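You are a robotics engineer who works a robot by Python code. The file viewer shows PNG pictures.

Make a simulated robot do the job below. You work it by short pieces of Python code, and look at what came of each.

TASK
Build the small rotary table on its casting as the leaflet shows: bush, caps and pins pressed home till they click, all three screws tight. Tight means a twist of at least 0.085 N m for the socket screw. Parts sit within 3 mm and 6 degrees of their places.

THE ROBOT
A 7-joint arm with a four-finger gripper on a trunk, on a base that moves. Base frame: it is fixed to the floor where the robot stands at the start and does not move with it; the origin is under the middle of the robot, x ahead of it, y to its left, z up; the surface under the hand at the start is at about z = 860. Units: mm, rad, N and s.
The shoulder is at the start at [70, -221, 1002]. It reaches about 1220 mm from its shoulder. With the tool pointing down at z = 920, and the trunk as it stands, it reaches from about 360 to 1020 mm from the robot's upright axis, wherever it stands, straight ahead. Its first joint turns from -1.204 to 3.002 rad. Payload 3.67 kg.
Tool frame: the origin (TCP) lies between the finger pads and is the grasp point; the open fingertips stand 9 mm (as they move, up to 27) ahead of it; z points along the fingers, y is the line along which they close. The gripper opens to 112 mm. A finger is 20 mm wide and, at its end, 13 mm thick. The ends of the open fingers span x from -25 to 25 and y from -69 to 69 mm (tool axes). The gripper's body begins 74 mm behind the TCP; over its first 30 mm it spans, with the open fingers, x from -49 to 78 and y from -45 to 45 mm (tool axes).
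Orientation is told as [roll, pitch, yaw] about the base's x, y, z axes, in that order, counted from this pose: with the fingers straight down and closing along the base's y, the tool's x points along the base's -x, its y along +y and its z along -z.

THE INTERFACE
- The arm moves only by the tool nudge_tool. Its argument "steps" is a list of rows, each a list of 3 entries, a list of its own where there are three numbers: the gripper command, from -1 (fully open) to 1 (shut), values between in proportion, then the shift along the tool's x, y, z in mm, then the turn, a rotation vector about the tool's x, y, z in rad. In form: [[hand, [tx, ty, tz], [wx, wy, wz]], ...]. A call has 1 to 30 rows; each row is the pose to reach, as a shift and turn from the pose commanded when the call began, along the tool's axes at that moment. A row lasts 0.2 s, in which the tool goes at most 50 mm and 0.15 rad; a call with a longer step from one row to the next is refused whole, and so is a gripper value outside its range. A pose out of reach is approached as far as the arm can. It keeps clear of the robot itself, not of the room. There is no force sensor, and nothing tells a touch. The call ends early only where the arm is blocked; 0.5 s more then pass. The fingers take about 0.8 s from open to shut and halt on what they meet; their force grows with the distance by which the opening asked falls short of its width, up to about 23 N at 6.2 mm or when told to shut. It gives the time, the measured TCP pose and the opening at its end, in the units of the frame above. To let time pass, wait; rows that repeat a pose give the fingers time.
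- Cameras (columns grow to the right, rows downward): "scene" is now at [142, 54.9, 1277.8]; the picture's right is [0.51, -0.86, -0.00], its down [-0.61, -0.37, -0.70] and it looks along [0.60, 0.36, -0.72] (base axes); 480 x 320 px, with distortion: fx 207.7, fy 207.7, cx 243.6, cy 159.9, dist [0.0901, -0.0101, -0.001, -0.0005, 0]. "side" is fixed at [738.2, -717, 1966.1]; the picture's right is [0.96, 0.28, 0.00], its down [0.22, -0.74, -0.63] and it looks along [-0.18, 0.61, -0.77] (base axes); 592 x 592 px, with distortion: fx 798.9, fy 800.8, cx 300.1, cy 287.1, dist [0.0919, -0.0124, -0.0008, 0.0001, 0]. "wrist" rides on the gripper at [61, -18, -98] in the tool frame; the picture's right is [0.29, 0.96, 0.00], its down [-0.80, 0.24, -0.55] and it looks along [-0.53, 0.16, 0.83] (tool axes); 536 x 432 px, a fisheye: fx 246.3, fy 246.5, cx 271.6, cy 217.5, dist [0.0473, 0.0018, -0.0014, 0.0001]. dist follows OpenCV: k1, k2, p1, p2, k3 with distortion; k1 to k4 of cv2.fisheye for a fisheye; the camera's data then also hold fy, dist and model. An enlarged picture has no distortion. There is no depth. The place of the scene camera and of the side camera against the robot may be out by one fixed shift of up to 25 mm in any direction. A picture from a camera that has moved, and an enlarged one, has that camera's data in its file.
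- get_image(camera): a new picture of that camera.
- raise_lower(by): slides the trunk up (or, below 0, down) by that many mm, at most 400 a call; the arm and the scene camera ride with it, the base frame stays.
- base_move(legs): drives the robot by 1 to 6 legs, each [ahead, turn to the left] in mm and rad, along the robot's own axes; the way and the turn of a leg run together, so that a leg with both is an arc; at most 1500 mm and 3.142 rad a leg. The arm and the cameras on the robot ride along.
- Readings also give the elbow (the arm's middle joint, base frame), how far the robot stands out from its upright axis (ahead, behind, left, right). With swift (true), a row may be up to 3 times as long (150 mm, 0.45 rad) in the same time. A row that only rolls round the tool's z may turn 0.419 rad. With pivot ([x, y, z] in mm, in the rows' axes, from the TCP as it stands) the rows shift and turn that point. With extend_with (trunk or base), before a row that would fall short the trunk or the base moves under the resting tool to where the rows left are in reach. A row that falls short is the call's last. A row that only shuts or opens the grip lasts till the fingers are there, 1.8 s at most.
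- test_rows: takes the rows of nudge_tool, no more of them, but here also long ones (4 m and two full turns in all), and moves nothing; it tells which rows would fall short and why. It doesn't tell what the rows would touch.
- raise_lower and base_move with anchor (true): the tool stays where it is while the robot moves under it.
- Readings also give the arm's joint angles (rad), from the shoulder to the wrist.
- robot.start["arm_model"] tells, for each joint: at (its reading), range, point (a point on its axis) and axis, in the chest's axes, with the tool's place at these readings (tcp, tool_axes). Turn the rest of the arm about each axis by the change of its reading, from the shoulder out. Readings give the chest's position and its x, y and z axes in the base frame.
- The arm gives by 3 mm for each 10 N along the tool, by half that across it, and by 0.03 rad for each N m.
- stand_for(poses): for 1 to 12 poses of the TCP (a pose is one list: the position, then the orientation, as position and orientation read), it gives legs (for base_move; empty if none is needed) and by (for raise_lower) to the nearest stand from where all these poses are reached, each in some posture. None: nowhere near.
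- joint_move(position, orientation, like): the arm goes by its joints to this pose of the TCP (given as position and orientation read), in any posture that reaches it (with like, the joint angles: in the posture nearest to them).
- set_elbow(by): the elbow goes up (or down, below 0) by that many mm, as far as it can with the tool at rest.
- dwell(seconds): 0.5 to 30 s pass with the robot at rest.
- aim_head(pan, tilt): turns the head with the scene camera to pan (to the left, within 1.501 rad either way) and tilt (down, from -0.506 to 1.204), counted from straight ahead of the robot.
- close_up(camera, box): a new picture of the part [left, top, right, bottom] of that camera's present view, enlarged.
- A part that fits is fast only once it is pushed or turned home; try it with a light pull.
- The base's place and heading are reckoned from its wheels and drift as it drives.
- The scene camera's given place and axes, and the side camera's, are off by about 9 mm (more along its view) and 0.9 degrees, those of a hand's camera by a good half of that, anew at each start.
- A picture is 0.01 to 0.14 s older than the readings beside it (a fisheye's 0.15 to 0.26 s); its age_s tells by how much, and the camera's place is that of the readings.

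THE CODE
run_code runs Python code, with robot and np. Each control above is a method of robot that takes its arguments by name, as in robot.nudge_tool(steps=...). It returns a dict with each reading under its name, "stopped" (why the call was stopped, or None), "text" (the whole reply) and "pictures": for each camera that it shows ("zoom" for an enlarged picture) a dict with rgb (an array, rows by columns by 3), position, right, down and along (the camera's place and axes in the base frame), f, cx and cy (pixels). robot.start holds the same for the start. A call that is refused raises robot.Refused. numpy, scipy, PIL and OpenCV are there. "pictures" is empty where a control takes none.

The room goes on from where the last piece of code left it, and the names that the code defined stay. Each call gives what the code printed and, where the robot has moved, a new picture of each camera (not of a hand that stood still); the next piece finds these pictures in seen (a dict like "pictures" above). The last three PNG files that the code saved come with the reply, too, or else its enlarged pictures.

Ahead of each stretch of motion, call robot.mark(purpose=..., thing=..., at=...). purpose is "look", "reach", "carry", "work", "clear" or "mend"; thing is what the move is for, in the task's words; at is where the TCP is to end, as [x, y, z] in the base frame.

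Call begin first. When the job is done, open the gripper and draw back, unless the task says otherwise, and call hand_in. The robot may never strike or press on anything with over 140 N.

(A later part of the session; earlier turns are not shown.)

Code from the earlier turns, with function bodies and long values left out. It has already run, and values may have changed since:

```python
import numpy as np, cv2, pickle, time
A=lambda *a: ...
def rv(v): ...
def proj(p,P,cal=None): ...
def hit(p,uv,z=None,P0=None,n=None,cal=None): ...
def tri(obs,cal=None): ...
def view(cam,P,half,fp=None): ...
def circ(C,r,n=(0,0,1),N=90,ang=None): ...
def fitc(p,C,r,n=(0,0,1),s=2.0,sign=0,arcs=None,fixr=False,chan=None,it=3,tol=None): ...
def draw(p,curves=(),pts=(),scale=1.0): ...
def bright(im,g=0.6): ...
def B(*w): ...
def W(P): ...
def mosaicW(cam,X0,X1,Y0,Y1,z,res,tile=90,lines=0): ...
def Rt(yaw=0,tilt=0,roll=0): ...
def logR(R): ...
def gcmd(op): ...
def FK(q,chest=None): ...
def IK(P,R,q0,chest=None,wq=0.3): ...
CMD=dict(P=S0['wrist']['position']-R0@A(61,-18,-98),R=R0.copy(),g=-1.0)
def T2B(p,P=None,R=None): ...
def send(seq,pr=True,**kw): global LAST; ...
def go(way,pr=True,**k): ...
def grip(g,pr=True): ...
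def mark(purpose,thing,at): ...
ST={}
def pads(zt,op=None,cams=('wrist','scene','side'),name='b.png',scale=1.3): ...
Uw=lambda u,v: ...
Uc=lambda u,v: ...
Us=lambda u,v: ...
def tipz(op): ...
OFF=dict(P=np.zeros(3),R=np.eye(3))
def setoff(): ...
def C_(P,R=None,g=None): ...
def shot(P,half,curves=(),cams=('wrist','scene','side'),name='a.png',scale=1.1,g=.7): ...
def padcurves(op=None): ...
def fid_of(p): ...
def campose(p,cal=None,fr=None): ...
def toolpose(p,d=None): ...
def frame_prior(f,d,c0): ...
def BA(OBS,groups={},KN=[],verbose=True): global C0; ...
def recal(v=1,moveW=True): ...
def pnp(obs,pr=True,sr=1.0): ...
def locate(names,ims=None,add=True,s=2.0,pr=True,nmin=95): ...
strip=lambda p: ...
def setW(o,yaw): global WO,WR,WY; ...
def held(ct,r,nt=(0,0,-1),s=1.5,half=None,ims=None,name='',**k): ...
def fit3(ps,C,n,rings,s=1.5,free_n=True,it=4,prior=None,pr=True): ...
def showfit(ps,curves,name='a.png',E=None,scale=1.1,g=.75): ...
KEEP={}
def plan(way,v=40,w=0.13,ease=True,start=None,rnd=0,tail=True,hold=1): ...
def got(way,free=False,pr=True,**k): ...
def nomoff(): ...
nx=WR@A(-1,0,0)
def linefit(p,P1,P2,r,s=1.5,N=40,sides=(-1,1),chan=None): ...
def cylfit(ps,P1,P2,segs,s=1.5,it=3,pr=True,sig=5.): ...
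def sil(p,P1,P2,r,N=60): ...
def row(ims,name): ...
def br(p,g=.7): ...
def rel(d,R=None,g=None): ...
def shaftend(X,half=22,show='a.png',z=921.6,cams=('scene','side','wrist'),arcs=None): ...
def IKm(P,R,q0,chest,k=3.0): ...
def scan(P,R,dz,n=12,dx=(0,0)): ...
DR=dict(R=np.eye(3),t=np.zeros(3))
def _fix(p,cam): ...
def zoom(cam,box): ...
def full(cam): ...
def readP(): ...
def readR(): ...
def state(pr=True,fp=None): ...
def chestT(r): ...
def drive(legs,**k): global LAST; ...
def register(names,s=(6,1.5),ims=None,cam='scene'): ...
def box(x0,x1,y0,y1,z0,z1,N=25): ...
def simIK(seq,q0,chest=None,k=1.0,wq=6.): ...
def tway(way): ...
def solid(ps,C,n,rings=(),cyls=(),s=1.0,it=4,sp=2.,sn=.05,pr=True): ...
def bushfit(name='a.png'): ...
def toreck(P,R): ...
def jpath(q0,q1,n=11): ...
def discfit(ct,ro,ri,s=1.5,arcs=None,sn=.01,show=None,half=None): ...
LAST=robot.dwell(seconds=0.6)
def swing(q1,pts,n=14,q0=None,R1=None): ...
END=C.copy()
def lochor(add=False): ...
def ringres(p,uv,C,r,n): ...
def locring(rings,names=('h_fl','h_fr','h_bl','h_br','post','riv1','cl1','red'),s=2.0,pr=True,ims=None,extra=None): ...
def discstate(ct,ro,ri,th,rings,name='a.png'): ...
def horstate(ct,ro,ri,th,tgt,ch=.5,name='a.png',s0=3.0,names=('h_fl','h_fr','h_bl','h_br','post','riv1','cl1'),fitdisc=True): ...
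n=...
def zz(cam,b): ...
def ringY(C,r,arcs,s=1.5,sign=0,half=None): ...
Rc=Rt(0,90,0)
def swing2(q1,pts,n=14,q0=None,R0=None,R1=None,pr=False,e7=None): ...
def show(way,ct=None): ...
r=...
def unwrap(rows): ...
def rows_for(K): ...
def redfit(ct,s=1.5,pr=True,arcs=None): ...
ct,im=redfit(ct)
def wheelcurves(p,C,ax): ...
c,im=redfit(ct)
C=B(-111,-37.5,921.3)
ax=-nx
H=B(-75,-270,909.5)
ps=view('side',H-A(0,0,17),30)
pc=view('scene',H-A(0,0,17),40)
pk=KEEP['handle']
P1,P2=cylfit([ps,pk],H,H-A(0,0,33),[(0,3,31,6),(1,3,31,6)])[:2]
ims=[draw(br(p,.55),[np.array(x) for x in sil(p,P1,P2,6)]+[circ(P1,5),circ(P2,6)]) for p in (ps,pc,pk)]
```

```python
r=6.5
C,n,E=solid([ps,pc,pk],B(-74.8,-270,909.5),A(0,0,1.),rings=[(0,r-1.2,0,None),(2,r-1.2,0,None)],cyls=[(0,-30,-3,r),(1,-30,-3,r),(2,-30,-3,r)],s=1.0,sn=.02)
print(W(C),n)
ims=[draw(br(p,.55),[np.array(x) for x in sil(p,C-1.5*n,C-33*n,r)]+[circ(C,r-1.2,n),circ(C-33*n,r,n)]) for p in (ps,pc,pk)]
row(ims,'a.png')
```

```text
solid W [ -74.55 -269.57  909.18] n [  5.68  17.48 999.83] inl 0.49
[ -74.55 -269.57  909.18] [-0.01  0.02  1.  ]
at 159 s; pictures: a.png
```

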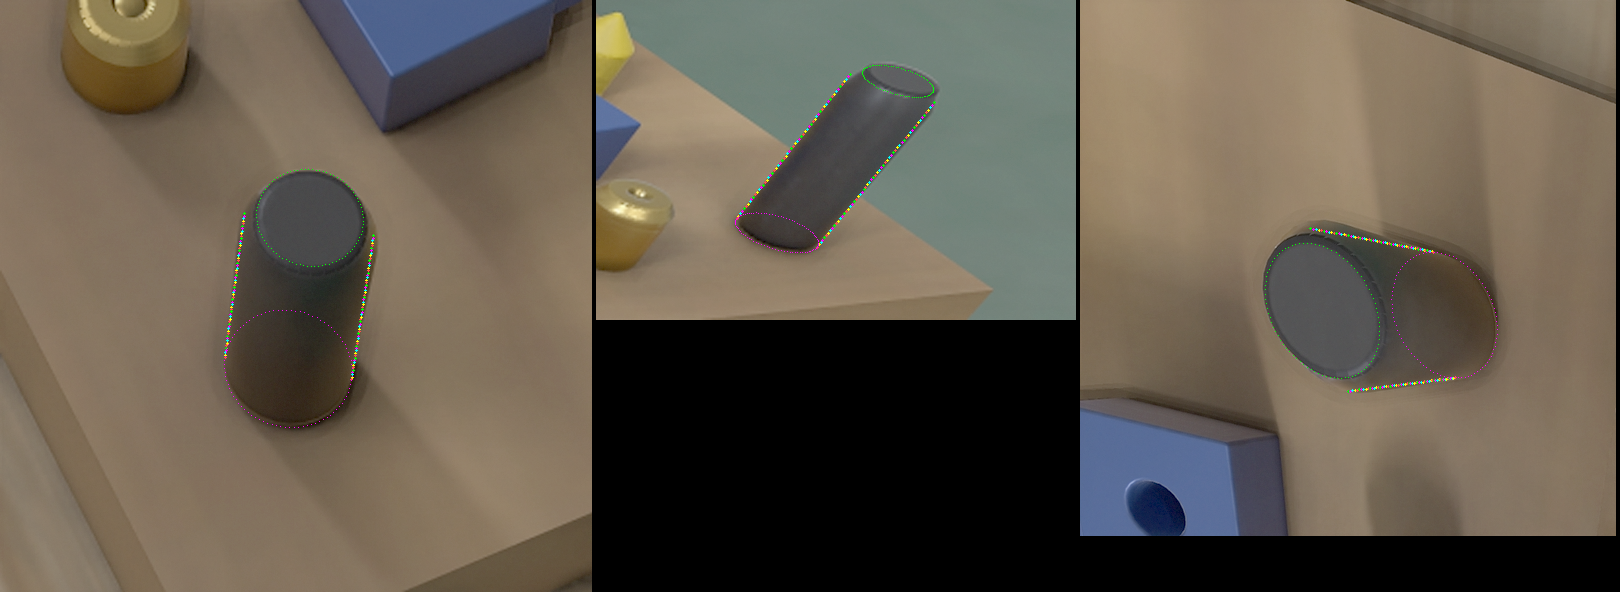

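```python
H=B(-74.8,-269.8,909.7)
Rd=Rt(0); Pd=H-Rd@A(15,0,0); Pd[2]=918.7+36
q0=A(LAST['joint angles'])
back=CMD['P']+WR@A(-58,0,4)
qb,_=IK(*toreck(back,CMD['R']),q0,wq=3); print(qb)
scan(Pd,Rd,0,n=14,dx=(-245,0))
for seed in ([1.7,0.1,0.9,1.4,-0.8,-1.2,-.1],[1.3,.2,1.5,1.4,-1.4,-1.4,.2]):
    qd,e=IK(*toreck(Pd,Rd),A(seed),wq=3); print(qd,e)
    jpath(qb,qd,9)
```

```text
[ 0.74  0.91  2.34  2.27 -2.85 -0.53  0.86]
    m 0.65 [ 2.16  0.25  0.6   1.02 -0.64 -1.33 -0.34] elbow [-499.  -92. 1261.]
    m 0.15 [2.13 0.29 0.71 1.02 2.39 1.37 2.85] elbow [-508. -109. 1246.]
    m 0.11 [ 2.18 -0.29 -0.51  1.02 -2.55  1.32  2.2 ] elbow [-354.  101. 1267.]
[ 2.07  0.33  0.85  1.   -0.88 -1.43 -0.25] 0.021993325399331586
  TCP [-179.  -37.  913.] z [ 1.  0. -0.] cam [-284.  -57.  838.] elbow [-829. -192.  768.]
  TCP [-114.  -49.  845.] z [ 0.97  0.01 -0.24] cam [-234.  -67.  797.] elbow [-767. -206.  790.]
  TCP [-67. -55. 781.] z [ 0.87  0.03 -0.49] cam [-195.  -76.  766.] elbow [-708. -216.  825.]
  TCP [-39. -66. 732.] z [ 0.72  0.05 -0.7 ] cam [-166.  -92.  751.] elbow [-653. -221.  872.]
  TCP [-28. -90. 706.] z [ 0.52  0.04 -0.85] cam [-146. -119.  756.] elbow [-604. -219.  931.]
  TCP [ -29. -129.  712.] z [ 0.32  0.02 -0.95] cam [-132. -157.  787.] elbow [-565. -209.  998.]
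  TCP [ -36. -178.  755.] z [ 0.15 -0.   -0.99] cam [-124. -204.  847.] elbow [-536. -191. 1071.]
  TCP [ -46. -229.  836.] z [ 0.04 -0.01 -1.  ] cam [-124. -251.  939.] elbow [-518. -163. 1147.]
  TCP [ -60. -270.  955.] z [ 0. -0. -1.] cam [-135. -290. 1060.] elbow [-512. -126. 1222.]
[ 1.77  0.44  1.55  1.   -1.45 -1.72 -0.12] 0.03222686709836701
  TCP [-179.  -37.  913.] z [ 1.  0. -0.] cam [-284.  -57.  838.] elbow [-829. -192.  768.]
  TCP [-124.  -91.  870.] z [ 0.98 -0.09 -0.2 ] cam [-244. -100.  818.] elbow [-780. -203.  784.]
  TCP [ -82. -135.  832.] z [ 0.9  -0.15 -0.41] cam [-210. -136.  807.] elbow [-732. -213.  809.]
  TCP [ -53. -171.  805.] z [ 0.78 -0.18 -0.6 ] cam [-184. -168.  809.] elbow [-685. -219.  842.]
  TCP [ -37. -200.  793.] z [ 0.63 -0.18 -0.76] cam [-163. -196.  827.] elbow [-642. -221.  883.]
  TCP [ -31. -225.  801.] z [ 0.45 -0.16 -0.88] cam [-148. -223.  861.] elbow [-603. -218.  931.]
  TCP [ -35. -245.  831.] z [ 0.28 -0.13 -0.95] cam [-137. -248.  912.] elbow [-570. -211.  983.]
  TCP [ -45. -261.  883.] z [ 0.12 -0.07 -0.99] cam [-133. -271.  978.] elbow [-542. -197. 1040.]
  TCP [ -60. -270.  955.] z [ 0. -0. -1.] cam [-135. -290. 1060.] elbow [-521. -177. 1100.]
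at 159 s; pictures: none, as the robot has not moved
```

```python
def path(pts,R0,R1,n=12,ease=None):
    pts=A(pts); L=np.r_[0,np.cumsum(np.linalg.norm(np.diff(pts,axis=0),axis=1))]; e=logR(R0.T@R1); way=[]
    for s in np.arange(1,n+1)/n:
        u=s if ease is None else ease(s)
        way.append((A([np.interp(s*L[-1],L,pts[:,k]) for k in range(3)]),R0@rv(u*e)))
    return way
back=CMD['P']+WR@A(-44,0,2)
way=[(back,CMD['R'],gcmd(72))]+path([back,B(-185,-60,922),B(-170,-160,955),B(-95,-250,975),B(-63,-268,972),Pd],CMD['R'],Rd,ease=lambda s:min(1,s*1.06))
way[-3]=way[-3]+(gcmd(34),)
show(way); print(tway(way))
seq=plan(way,v=38,w=.12,rnd=12); print(len(seq))
for q,e in simIK(seq,q0)[::2]: print(q,round(e,1),W(DR['R']@FK(q)[2][3]+DR['t']).round())
```

```text
[-165.  -37.  911.] [ 1.  0. -0.] tip [-139.  -37.  911.] box [-255.  -37.  960.] cam [-253.  -55.  826.] 
[-181.  -56.  920.] [ 0.99 -0.   -0.14] tip [-155.  -56.  916.] box [-264.  -56.  981.] cam [-280.  -74.  848.] 
[-182.  -79.  928.] [ 0.96  0.   -0.27] tip [-157.  -79.  921.] box [-255.  -79. 1000.] cam [-290.  -97.  870.] 
[-179. -103.  936.] [ 0.91  0.   -0.4 ] tip [-155. -103.  926.] box [-241. -103. 1017.] cam [-293. -121.  894.] 
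[-175. -127.  944.] [ 0.85  0.   -0.53] tip [-153. -127.  931.] box [-226. -127. 1033.] cam [-294. -145.  918.] 
[-171. -152.  952.] [ 0.77 -0.   -0.64] tip [-151. -152.  936.] box [-209. -152. 1047.] cam [-293. -170.  943.] 
[-159. -173.  958.] [ 0.67 -0.   -0.74] tip [-142. -173.  939.] box [-184. -173. 1057.] cam [-281. -191.  966.] 
[-143. -193.  962.] [ 0.56 -0.   -0.83] tip [-128. -193.  941.] box [-153. -193. 1064.] cam [-263. -211.  987.] 
[-126. -212.  967.] [ 0.44  0.   -0.9 ] tip [-115. -212.  943.] box [-123. -212. 1069.] cam [-242. -230. 1008.] 
[-110. -232.  971.] [ 0.32 -0.   -0.95] tip [-102. -232.  946.] box [ -92. -232. 1072.] cam [-219. -250. 1028.] 
[ -93. -251.  975.] [ 0.18  0.   -0.98] tip [ -88. -251.  949.] box [ -61. -251. 1072.] cam [-193. -269. 1046.] 
[ -71. -264.  973.] [ 0.04 -0.   -1.  ] tip [ -70. -264.  947.] box [ -26. -264. 1065.] cam [-160. -282. 1057.] 
[ -60. -270.  955.] [ 0. -0. -1.] tip [ -60. -270.  929.] box [ -11. -270. 1045.] cam [-145. -288. 1043.] 
every row is in reach
21
[ 0.8   0.81  2.29  2.18 -2.85 -0.54  0.83] 0.0 [-783. -187.  756.]
[ 0.84  0.94  2.28  2.25 -2.71 -0.57  0.81] 0.0 [-830. -204.  799.]
[ 1.06  1.01  2.16  2.2  -2.32 -0.69  0.62] 0.1 [-835. -229.  874.]
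[ 1.23  1.    2.1   2.08 -2.   -0.89  0.42] 0.1 [-812. -241.  916.]
[ 1.35  0.93  2.06  1.93 -1.8  -1.12  0.28] 0.0 [-773. -246.  947.]
[ 1.46  0.82  2.    1.73 -1.7  -1.35  0.19] 0.0 [-713. -245.  978.]
[ 1.56  0.7   1.93  1.5  -1.64 -1.56  0.09] 0.0 [-646. -234. 1012.]
[ 1.64  0.57  1.85  1.25 -1.62 -1.73 -0.01] 0.0 [-582. -211. 1044.]
[ 1.68  0.45  1.78  1.05 -1.61 -1.81 -0.1 ] 0.0 [-530. -185. 1061.]
[ 1.68  0.43  1.75  1.   -1.61 -1.81 -0.12] 0.0 [-519. -179. 1062.]
[ 1.69  0.43  1.74  1.   -1.6  -1.81 -0.12] 0.0 [-519. -179. 1065.]
at 159 s; pictures: scene, wrist, side
```

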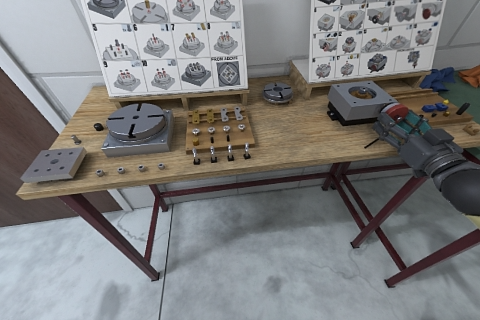

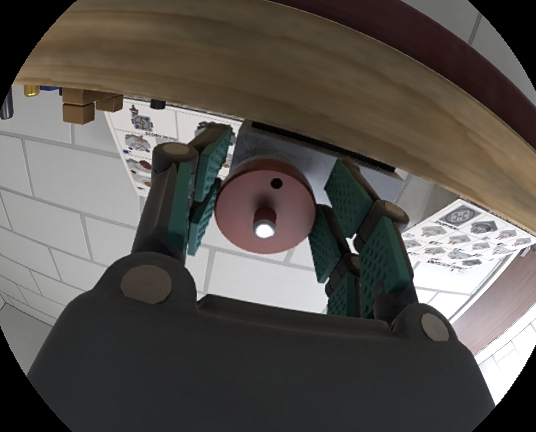

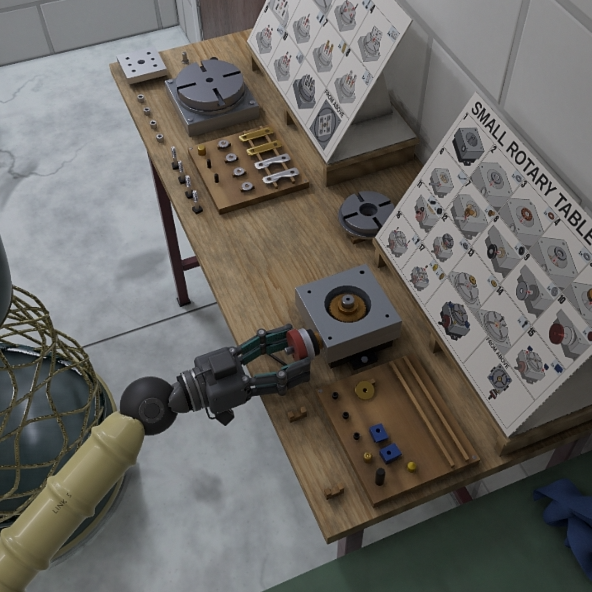

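```python
h=full('side'); f=full('scene')
for z in (760,860):
    print(z,[W(hit(h,A(u),z)).round() for u in ((265,591),(430,535),(591,478))],[W(hit(f,A(u),z)).round() for u in ((420,85),(479,150))])
```

```text
760 [array([-272., -309.,  761.]), array([ -11., -331.,  761.]), array([ 268., -348.,  761.])] [array([ 291., -506.,  761.]), array([-126., -381.,  761.])]
860 [array([-281., -342.,  861.]), array([ -41., -362.,  861.]), array([ 214., -377.,  861.])] [array([ 128., -318.,  861.]), array([-206., -218.,  861.])]
at 159 s; pictures: none, as the robot has not moved
```

```python
a=zoom('side',[492,440,592,590]); b=zoom('scene',[405,55,480,130])
row([bright(a['rgb'],.6),bright(b['rgb'],.7)],'a.png')
ms=[]
for z in (740,800,860):
    m1=mosaicW('side',0,400,-620,-250,z,1.0,tile=200,lines=50); m2=mosaicW('scene',0,400,-620,-250,z,1.0,tile=200,lines=50)
    m1=m1['rgb'] if isinstance(m1,dict) else m1; m2=m2['rgb'] if isinstance(m2,dict) else m2
    ms.append(np.vstack([bright(m1,.6),bright(m2,.7)]))
row(ms,'b.png')
```

```text
at 159 s; pictures: a.png, b.png
```

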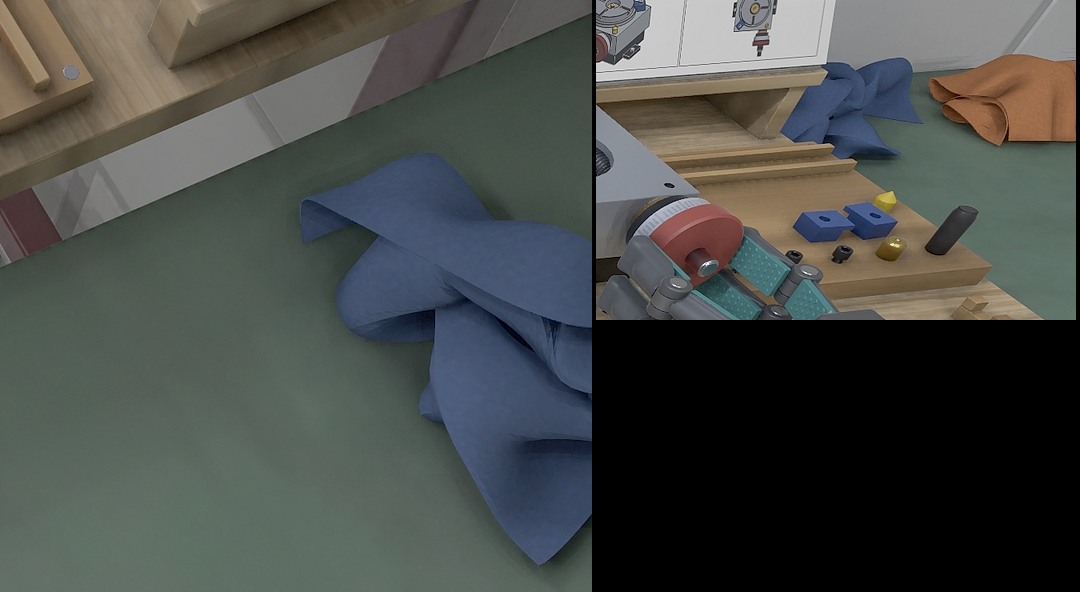

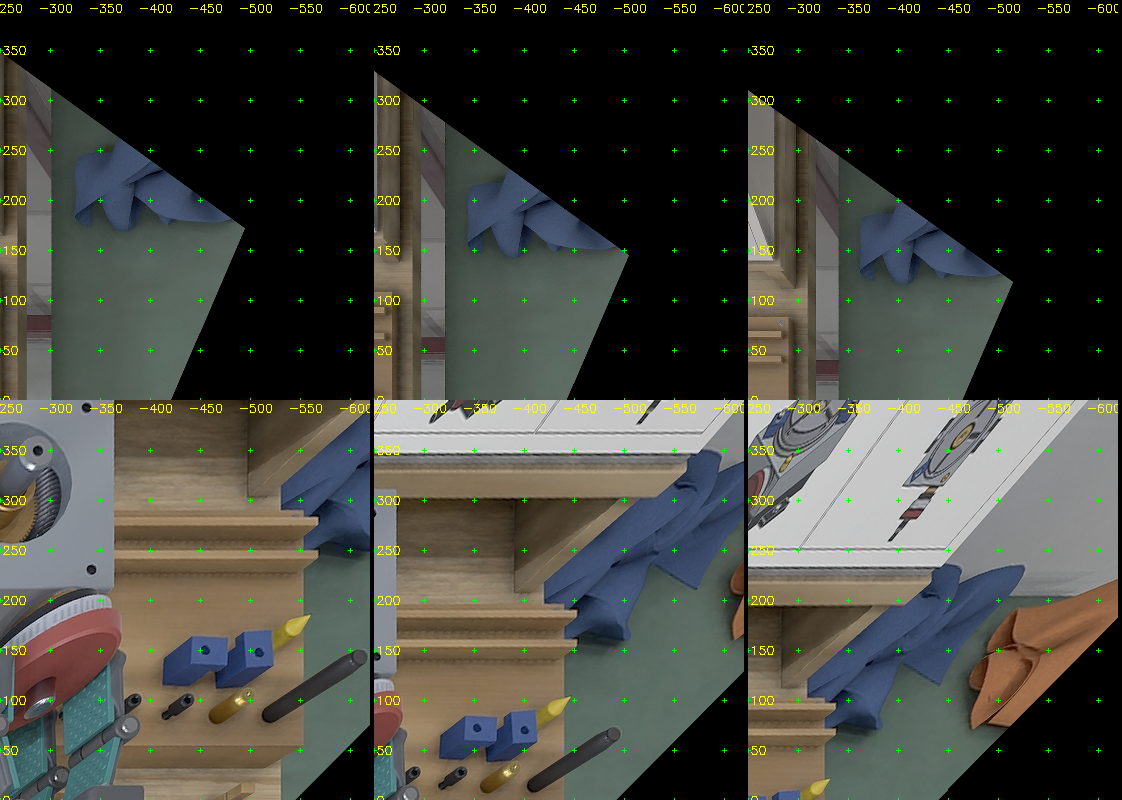

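```python
mark('clear','red handwheel',back)
grip(gcmd(72))
OFF.update(P=WR@A(0.3,0,-2.2),R=np.eye(3))
go([(back,CMD['R'])],v=25,tail=False,hold=0,pr=False)
mark('reach','black handle pin',Pd)
got(way[1:],v=36,w=.11,rnd=12)
print('elbow',W(A(LAST['elbow'])))
pw=view('wrist',H-A(0,0,10),26); ps=view('side',H-A(0,0,17),30); pc=view('scene',H-A(0,0,17),40)
f=fitc(pw,H,5.0,s=2.); print(W(f['C']),f['r'],f['n'])
row([draw(br(pw,.55),[circ(f['C'],f['r'])]+[np.array(x) for x in sil(pw,f['C']-A(0,0,1.5),f['C']-A(0,0,33),6.5)]),bright(view('side',B(-105,-37,921),45)['rgb'],.6)],'a.png')
```

```text
TCP W [-121.42  -37.03  908.42] true-cmd [ 0.08 -0.28 -1.01] read-cmd [ 0.6   0.02 -2.53] mrad [-0.57  1.67 -1.83] open 72.0 q [ 0.81  0.8   2.28  2.16 -2.85 -0.54  0.82] t 159.4
TCP W [ -59.69 -270.9   954.48] true-cmd [ 0.41 -1.1  -3.04] read-cmd [ 1.27 -0.07 -2.93] mrad [-1.   -3.35 -2.83] open 34.2 q [ 1.73  0.44  1.63  1.   -1.52 -1.76 -0.12] t 164.5
elbow [-519.24 -176.5  1086.03]
[ -74.75 -270.94  909.7 ] 5.616702999959323 97
at 165 s; pictures: scene, wrist, side, a.png
```

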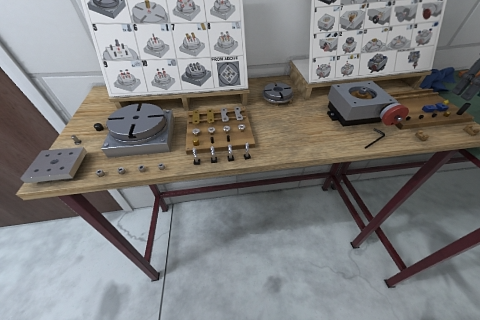

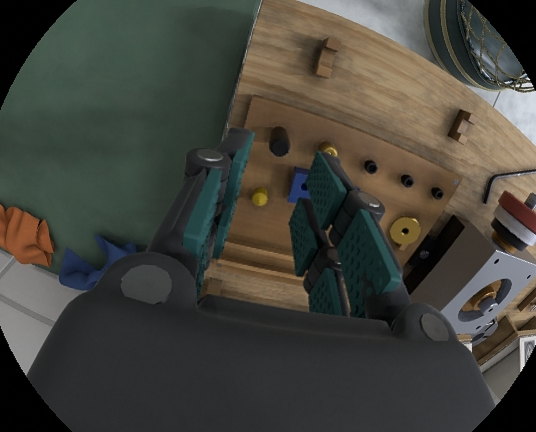

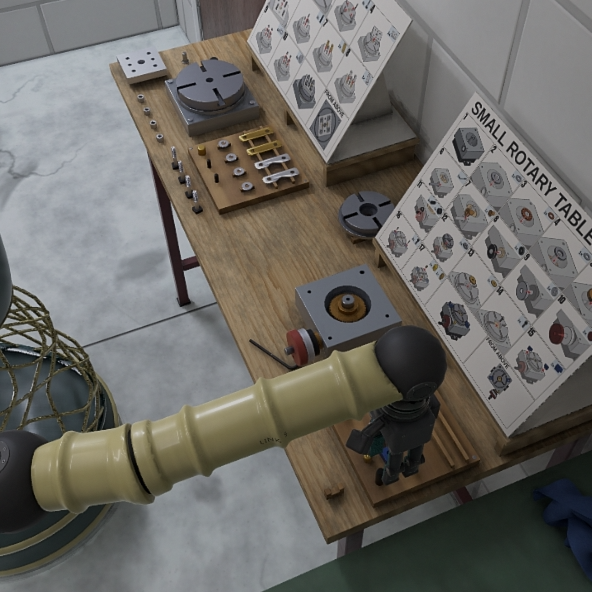

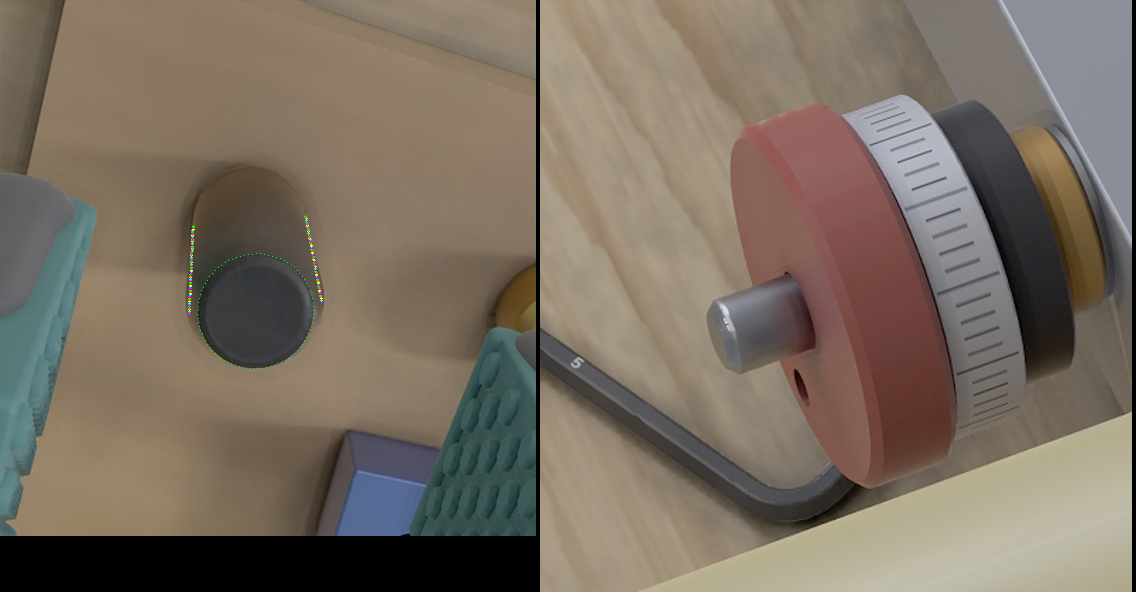

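```python
K2={}
for k,P,hf in [('s1',B(-75,-118,884),16),('s2',B(-75,-156,884),16),('s3',B(-75,-194,884),16),('gold',B(-29,-129,884),26),('ptr',B(-22.5,-270,885),14),('key',B(-125,0,863),70),('oil',B(-75,-232,884),14)]:
    K2[k]=view('wrist',P,hf)
setoff()
Pg=f['C']-Rd@A(15,0,0); Pg[2]=918.9
mark('reach','black handle pin',Pg)
got([(Pg+A(0,0,16),Rd,gcmd(27)),(Pg,Rd)],v=20)
def pinfit(ct,r,L,cams=('wrist',),s=1.0,rt=None,pr=True,h0=3,sides={}):
    "held pin: ct top centre in tool axes"
    C=T2B(ct,ST['P'],ST['R']); n=-ST['R'][:,2]
    ps=[view(c,C-n*L/2,max(L*.7,14)) for c in cams]
    C,n,E=solid(ps,C,n,rings=[(0,rt,0,None)] if rt else [],cyls=[(i,-L+2,-h0,r,sides.get(c,(-1,1))) for i,c in enumerate(cams)],s=s,sn=.02,sp=1.0,pr=False)
    c=(C-ST['P'])@ST['R']
    if pr: print('  pin tool',c,'n',n@ST['R']*1000,'W',W(C))
    return c,n,[draw(br(p,.55),[np.array(x) for x in sil(p,C-h0*n,C-L*n,r)]+([circ(C,rt,n)] if rt else [])+[circ(C-L*n,r,n)]) for p in ps]
c,n,ims=pinfit(A(15,0,9.2),6.5,33,rt=5.6,s=1.5)
row(ims+[bright(view('scene',H,40)['rgb'],.6)],'a.png')
```

```text
TCP W [ -60.18 -270.25  920.7 ] true-cmd [-0.02 -0.41 -1.88] read-cmd [-0.1  -0.66 -2.38] mrad [ 1.95 -0.79 -3.82] open 27.3 q [ 1.71  0.45  1.6   1.02 -1.51 -1.72 -0.11] t 165.8
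  pin tool [16.18  0.02  9.46] n [  -1.11    4.89 -999.99] W [ -76.38 -270.19  911.28]
at 166 s; pictures: scene, wrist, side, a.png
```

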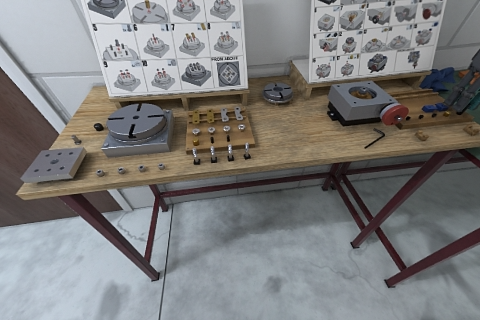

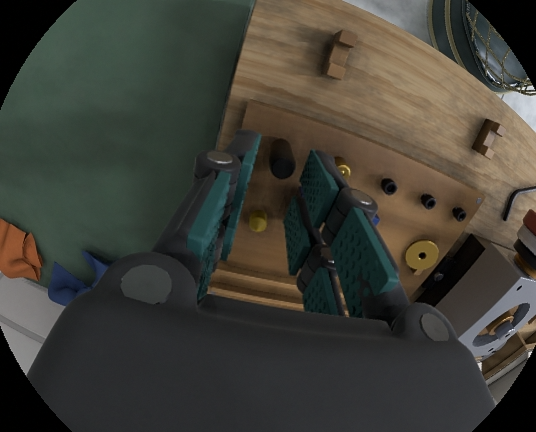

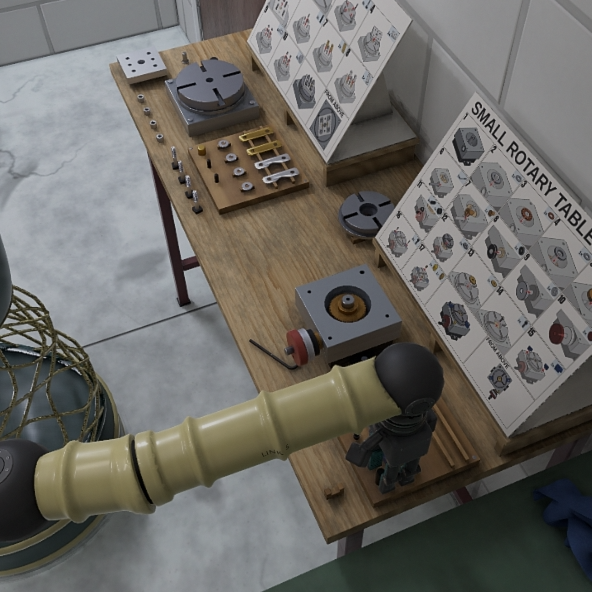

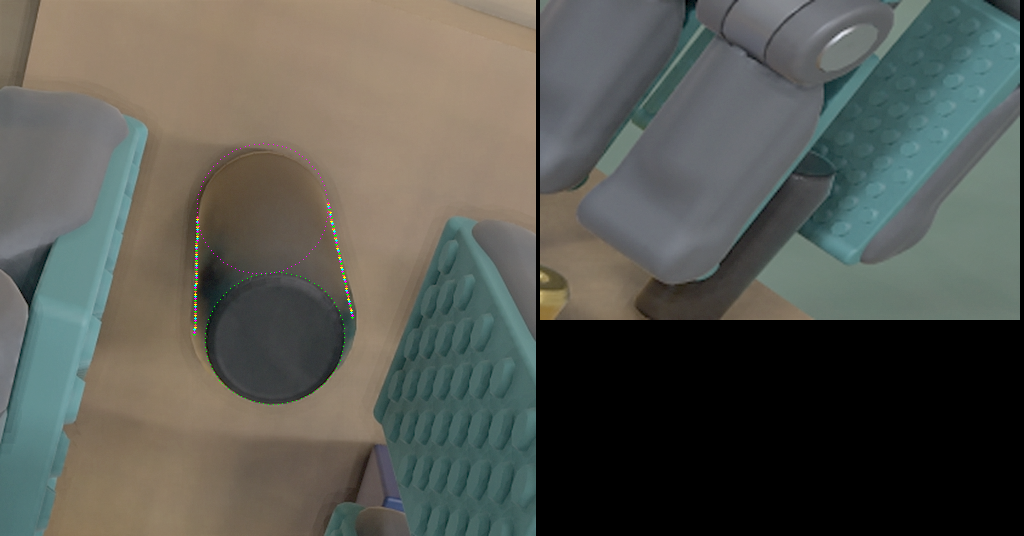

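```python
grip(gcmd(2))
mark('carry','black handle pin',Pg+A(0,0,30))
go([rel([0,0,12]),rel([0,0,32])],v=14)
c,n,ims=pinfit(c,6.5,32,rt=5.6,s=1.0,sides={'wrist':(1,)})
C=T2B(c,ST['P'],ST['R'])
row(ims+[bright(view(k,C-A(0,0,30),26)['rgb'],.6) for k in ('scene','side')],'a.png')
```

```text
TCP W [ -60.05 -269.9   921.21] true-cmd [ 0.11 -0.06 -1.36] read-cmd [-0.06 -0.31 -1.88] mrad [ 2.5  -0.93 -3.81] open 13.7 q [ 1.71  0.45  1.6   1.02 -1.51 -1.72 -0.11] t 166.4
TCP W [ -60.73 -270.92  952.25] true-cmd [-0.57 -1.08 -2.32] read-cmd [-0.94 -0.74 -1.88] mrad [ 1.01  1.3  -5.73] open 13.7 q [ 1.74  0.44  1.62  1.   -1.51 -1.76 -0.12] t 167.7
  pin tool [15.95 -0.12  9.13] n [   6.28    0.66 -999.98] W [ -76.72 -270.97  943.19]
at 168 s; pictures: scene, wrist, side, a.png
```

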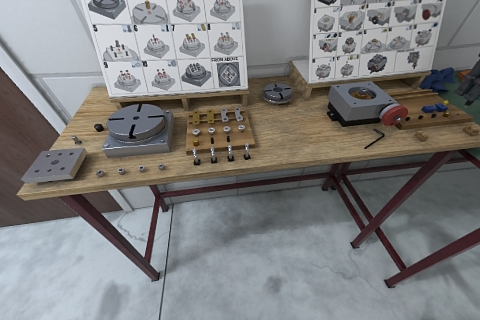

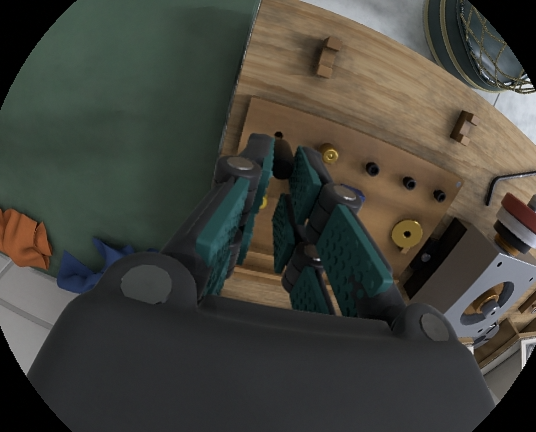

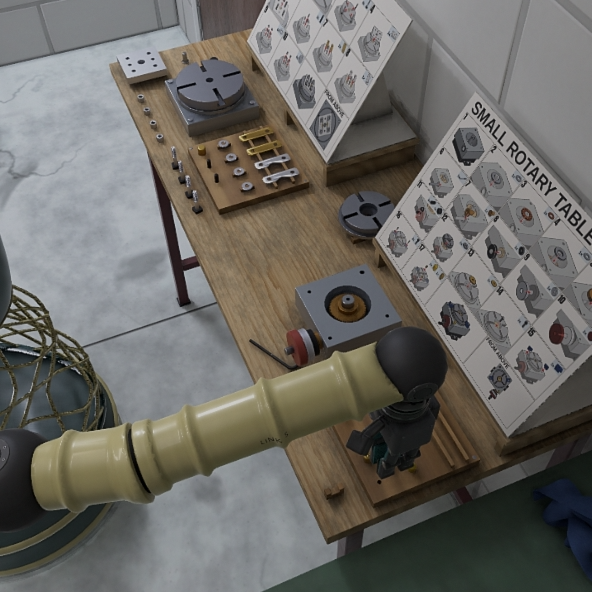

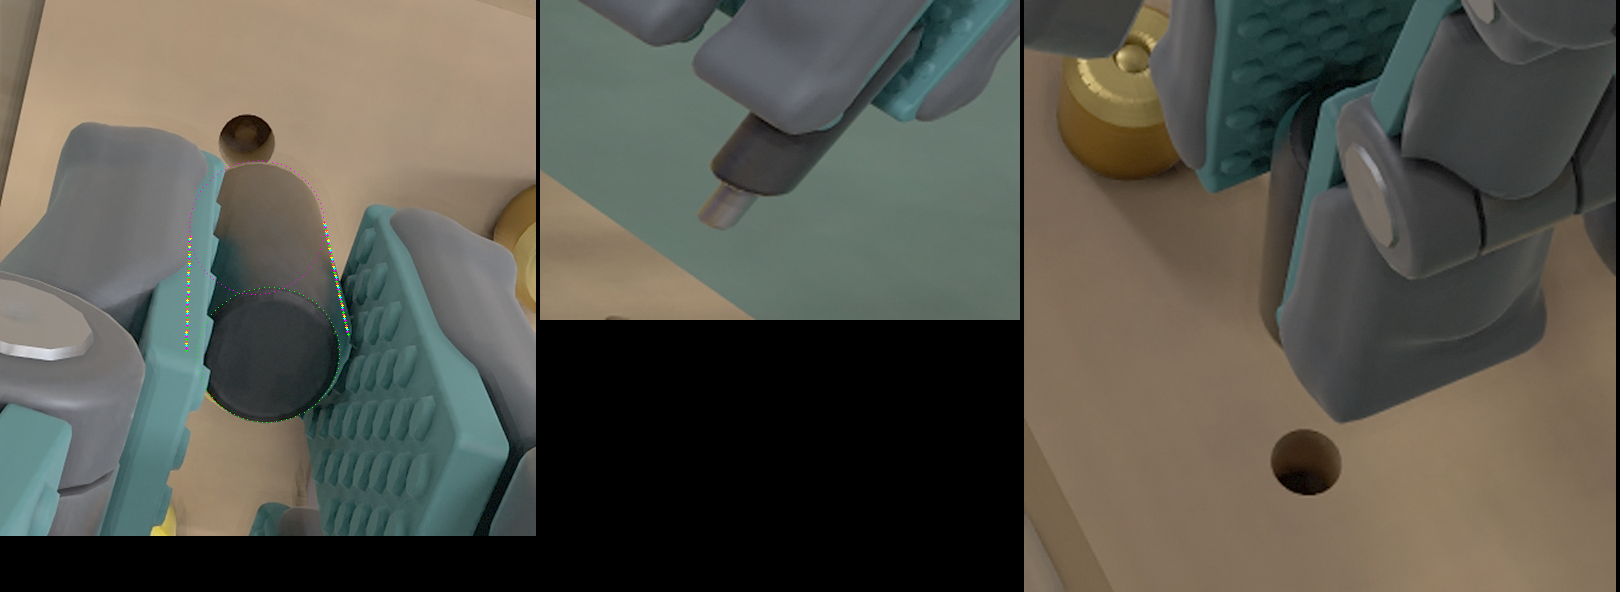

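```python
cp=c.copy()
SH=B(-111,-37.5,900.4)
ps=view('side',SH+A(0,0,8),30); pc=view('scene',SH+A(0,0,8),36)
fs=fitc(ps,SH,3.16,nx,1.5); fc=fitc(pc,SH,3.16,nx,1.5)
Cw=tri([(ps,proj(ps,fs['C'])),(pc,proj(pc,fc['C']))]); Cw=Cw[0] if isinstance(Cw,tuple) else Cw; print(W(fs['C']),fs['r'],W(fc['C']),fc['r'],W(Cw)); SH=Cw
e1=fitc(ps,END,4.8,nx,1.); e2=fitc(pc,END,4.8,nx,1.); Ce=tri([(ps,proj(ps,e1['C'])),(pc,proj(pc,e2['C']))]); Ce=Ce[0] if isinstance(Ce,tuple) else Ce; print('end',W(Ce))
row([draw(br(p,.6),[circ(SH,3.16,nx),circ(Ce,4.8,nx)]) for p in (ps,pc)],'a.png')
tip=A(15.6,-.1,53.5)
Pc=SH+nx*9-Rc@tip; print(W(Pc))
way=path([CMD['P'],B(-66,-264,965),B(-110,-225,965),B(-178,-140,945),B(-200,-55,920)],CMD['R'],Rc,n=11)+[(Pc+nx*10,Rc),(Pc,Rc)]
show(way,tip); print(tway(way))
```

```text
[-111.    -36.86  899.6 ] 3.108835027034683 [-111.    -37.06  900.11] 3.160400722488155 [-111.05  -37.1   900.06]
end [-124.65  -37.42  921.29]
[-173.55  -37.    915.66]
[ -75. -256.  965.] [ 0.14  0.   -0.99] tip [ -71. -256.  939.] box [ -39. -256. 1061.] cam [-171. -275. 1040.] [ -83. -256.  910.]
[ -93. -240.  965.] [ 0.28  0.   -0.96] tip [ -86. -240.  940.] box [ -71. -240. 1065.] cam [-199. -258. 1026.] [ -93. -240.  909.]
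[-112. -223.  965.] [ 0.41  0.   -0.91] tip [-101. -223.  941.] box [-104. -223. 1067.] cam [-225. -241. 1010.] [-104. -223.  909.]
[-127. -204.  960.] [ 0.54  0.   -0.84] tip [-113. -204.  938.] box [-134. -204. 1062.] cam [-246. -222.  988.] [-111. -204.  907.]
[-142. -185.  956.] [ 0.65  0.   -0.76] tip [-125. -185.  936.] box [-164. -185. 1056.] cam [-264. -203.  967.] [-119. -185.  905.]
[-158. -166.  951.] [ 0.75  0.   -0.66] tip [-138. -166.  934.] box [-193. -166. 1047.] cam [-280. -184.  945.] [-127. -166.  904.]
[-173. -146.  947.] [ 0.84  0.   -0.54] tip [-151. -146.  932.] box [-222. -146. 1036.] cam [-293. -165.  923.] [-136. -146.  904.]
[-182. -125.  940.] [ 0.91  0.   -0.42] tip [-158. -125.  930.] box [-243. -125. 1022.] cam [-297. -143.  900.] [-140. -125.  904.]
[-188. -101.  934.] [ 0.96  0.   -0.28] tip [-163. -101.  926.] box [-260. -101. 1006.] cam [-296. -119.  877.] [-141. -101.  904.]
[-194.  -78.  927.] [ 0.99  0.   -0.14] tip [-168.  -78.  923.] box [-276.  -78.  988.] cam [-293.  -96.  855.] [-143.  -78.  904.]
[-200.  -55.  920.] [ 1. -0.  0.] tip [-174.  -55.  920.] box [-290.  -55.  969.] cam [-288.  -73.  835.] [-146.  -55.  904.]
[-184.  -37.  916.] [ 1.  0. -0.] tip [-158.  -37.  916.] box [-274.  -37.  965.] cam [-272.  -55.  831.] [-130.  -37.  900.]
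[-174.  -37.  916.] [ 1.  0. -0.] tip [-148.  -37.  916.] box [-264.  -37.  965.] cam [-262.  -55.  831.] [-120.  -37.  900.]
every row is in reach
at 168 s; pictures: scene, wrist, side, a.png
```

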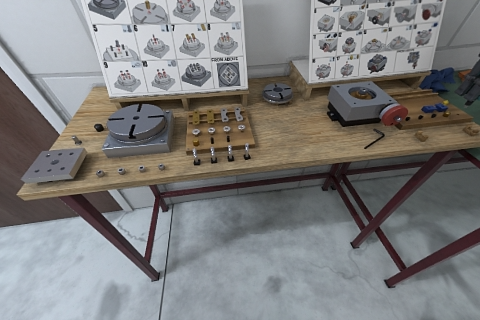

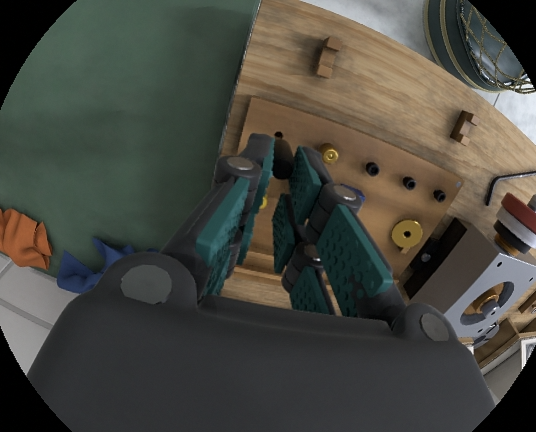

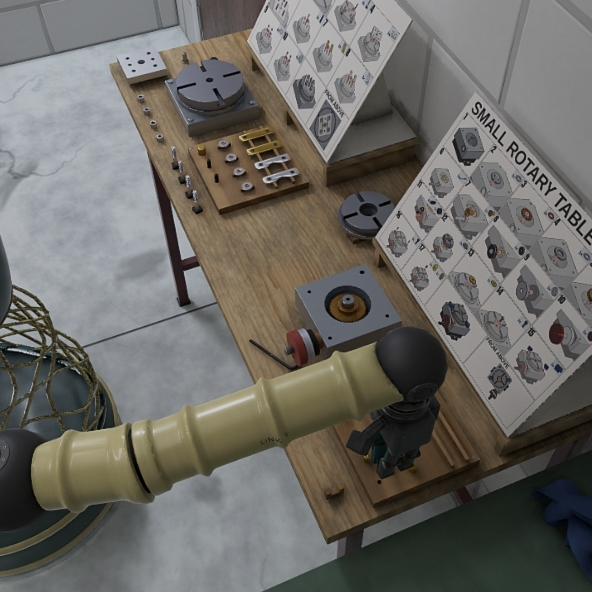

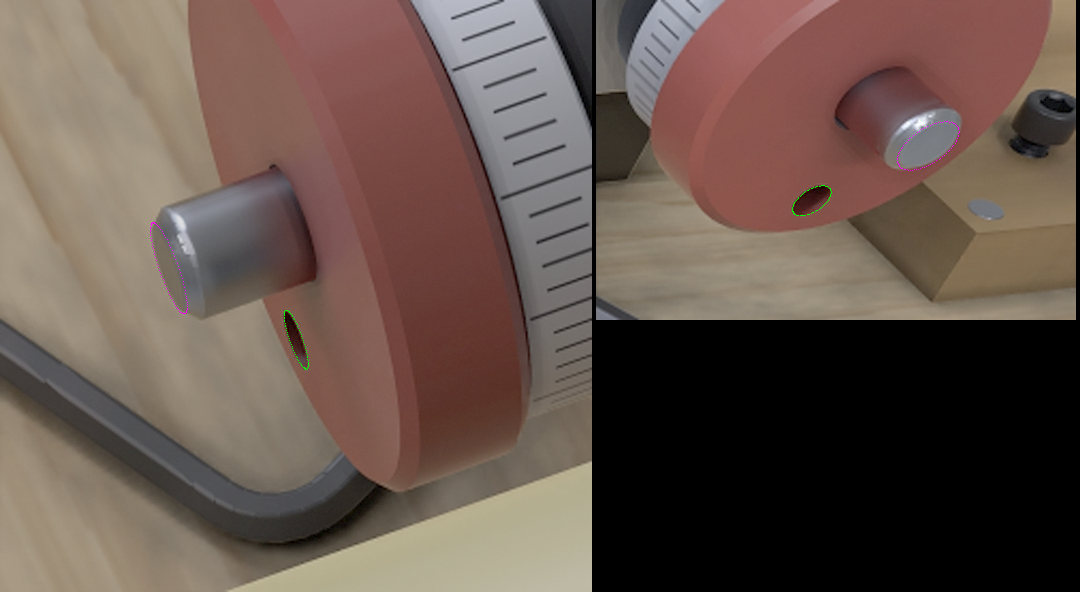

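```python
OFF.update(P=WR@A(0,-.4,-2.7),R=np.eye(3))
mark('carry','black handle pin',Pc)
got(way,v=33,w=.11,rnd=10)
print('elbow',W(A(LAST['elbow'])))
T=T2B(tip,ST['P'],ST['R']); ax=ST['R'][:,2]
ps=view('side',SH+WR@A(-12,0,0),22); pc=view('scene',SH+WR@A(-10,0,4),36); pw=view('wrist',SH+WR@A(-15,0,0),30)
def hcurves(p,T,ax): return [np.array(x) for x in sil(p,T-ax*.6,T-ax*9,3)]+[np.array(x) for x in sil(p,T-ax*10,T-ax*28,6.5)]+[circ(T,2.4,ax),circ(SH,3.16,nx)]
row([draw(br(p,.55),hcurves(p,T,ax)) for p in (ps,pc,pw)],'a.png')
```

```text
TCP W [-174.19  -35.9   916.45] true-cmd [-0.64  0.7  -1.91] read-cmd [ 0.86  0.12 -3.07] mrad [ 0.61 -2.49 -2.26] open 13.7 q [ 0.77  0.91  2.31  2.26 -2.87 -0.53  0.89] t 172.3
elbow [-824.64 -196.43  779.73]
at 172 s; pictures: scene, wrist, side, a.png
```

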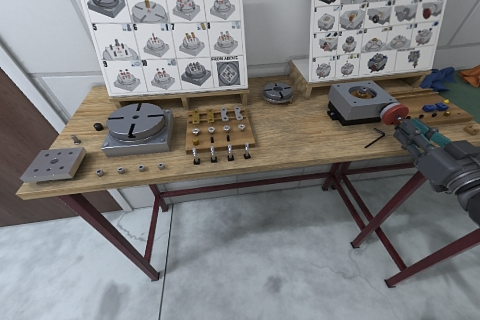

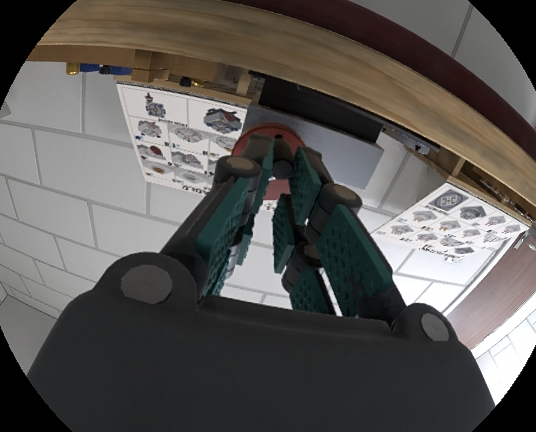

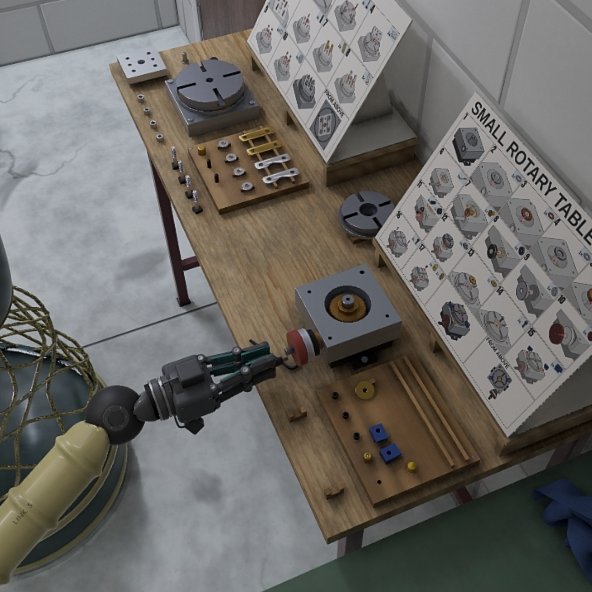

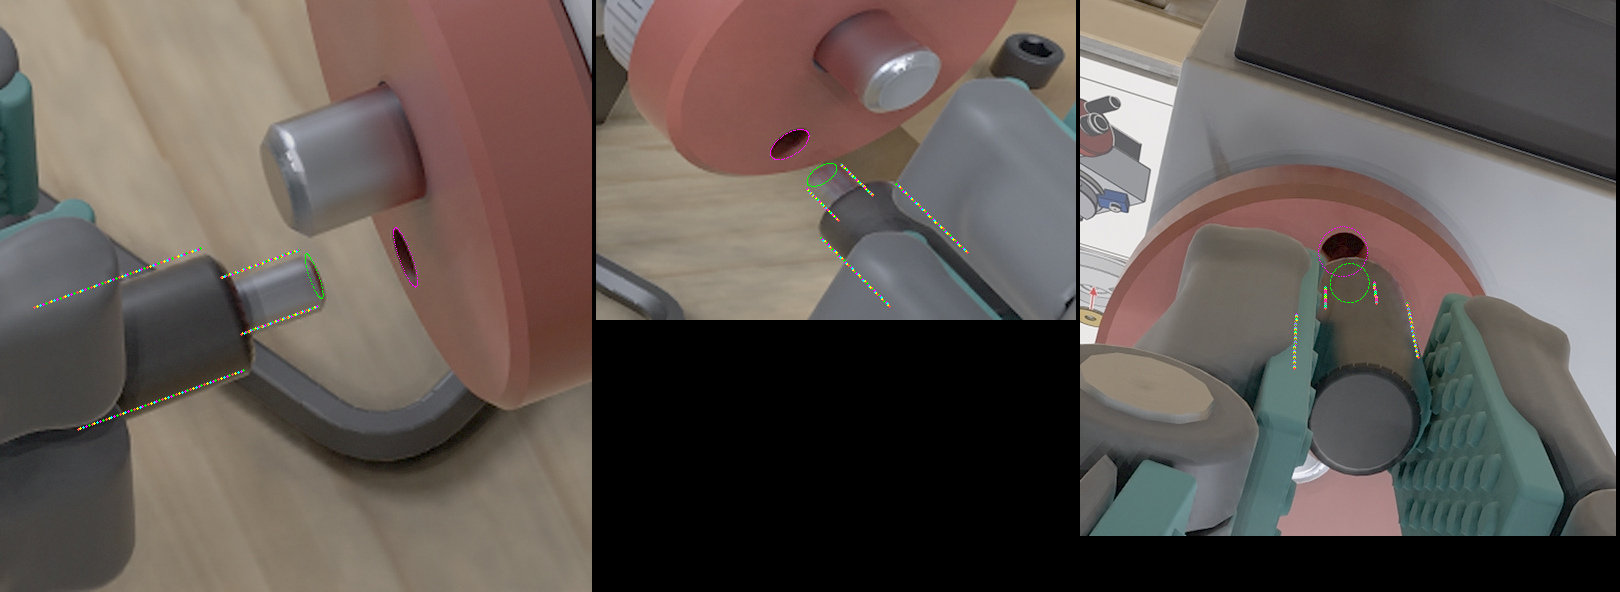

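```python
def tri2(ps,Cs):
    o=tri([(p,proj(p,C)) for p,C in zip(ps,Cs)]); return o[0] if isinstance(o,tuple) else o
def hstate():
    T=T2B(tip,ST['P'],ST['R']); ax=ST['R'][:,2]
    ps=view('side',SH+WR@A(-12,0,0),20); pc=view('scene',SH+WR@A(-8,0,0),20)
    C,n,E=solid([ps,pc],T,ax,cyls=[(0,-7,-1.2,3),(1,-4.5,-1.,3),(0,-19,-10.5,6.5)],s=1.2,sn=.004,sp=2.,pr=True)
    fs=fitc(ps,SH,3.16,nx,1.); fc=fitc(pc,SH,3.16,nx,1.); h=tri2((ps,pc),(fs['C'],fc['C']))
    print('hole',W(h),'tip',W(C),'to hole',W(h)-W(C))
    row([draw(br(p,.55),hcurves(p,C,n)) for p in (ps,pc)],'a.png'); return C,h
T,h=hstate()
```

```text
solid W [-120.65  -36.63  900.7 ] n [999.99  -1.54   5.24] inl 0.87
hole [-111.09  -37.11  900.15] tip [-120.65  -36.63  900.7 ] to hole [ 9.56 -0.48 -0.55]
at 172 s; pictures: a.png
```

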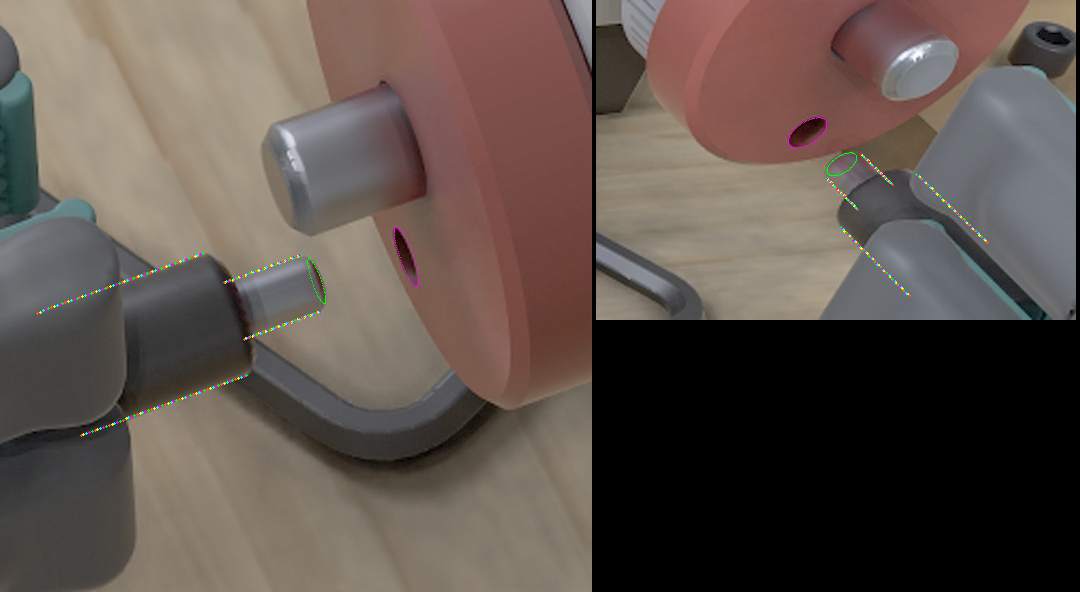

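```python
mark('carry','black handle pin',CMD['P']+WR@A(12.3,-.5,-.55))
go([rel([6.5,-.5,-.55])],v=5,tail=False,hold=0,pr=False)
go([rel([5.8,0,0])],v=2)
def hstate2(Tg):
    ax=ST['R'][:,2]
    ps=view('side',SH+WR@A(-8,0,0),20); pc=view('scene',SH+WR@A(-5,0,0),20)
    C,n,E=solid([ps],Tg,ax,cyls=[(0,-19,-10.,6.5)],s=1.2,sn=.004,sp=.5,pr=True)
    row([draw(br(p,.55),hcurves(p,C,n)+[circ(C-8.7*n,6.5,n)]) for p in (ps,pc)]+[bright(view('wrist',SH,30)['rgb'],.55)],'a.png'); return C
T=hstate2(T+WR@A(12.3,-.5,-.55))
```

```text
TCP W [-161.76  -37.47  915.93] true-cmd [-0.51 -0.37 -1.88] read-cmd [-0.32 -0.56 -3.12] mrad [-0.13 -2.44 -0.82] open 13.7 q [ 0.79  0.89  2.29  2.23 -2.86 -0.53  0.88] t 174.4
  solid W [-108.35  -37.13  899.79] n [1000.     -0.65    2.77] inl 0.92
at 174 s; pictures: scene, wrist, side, a.png
```

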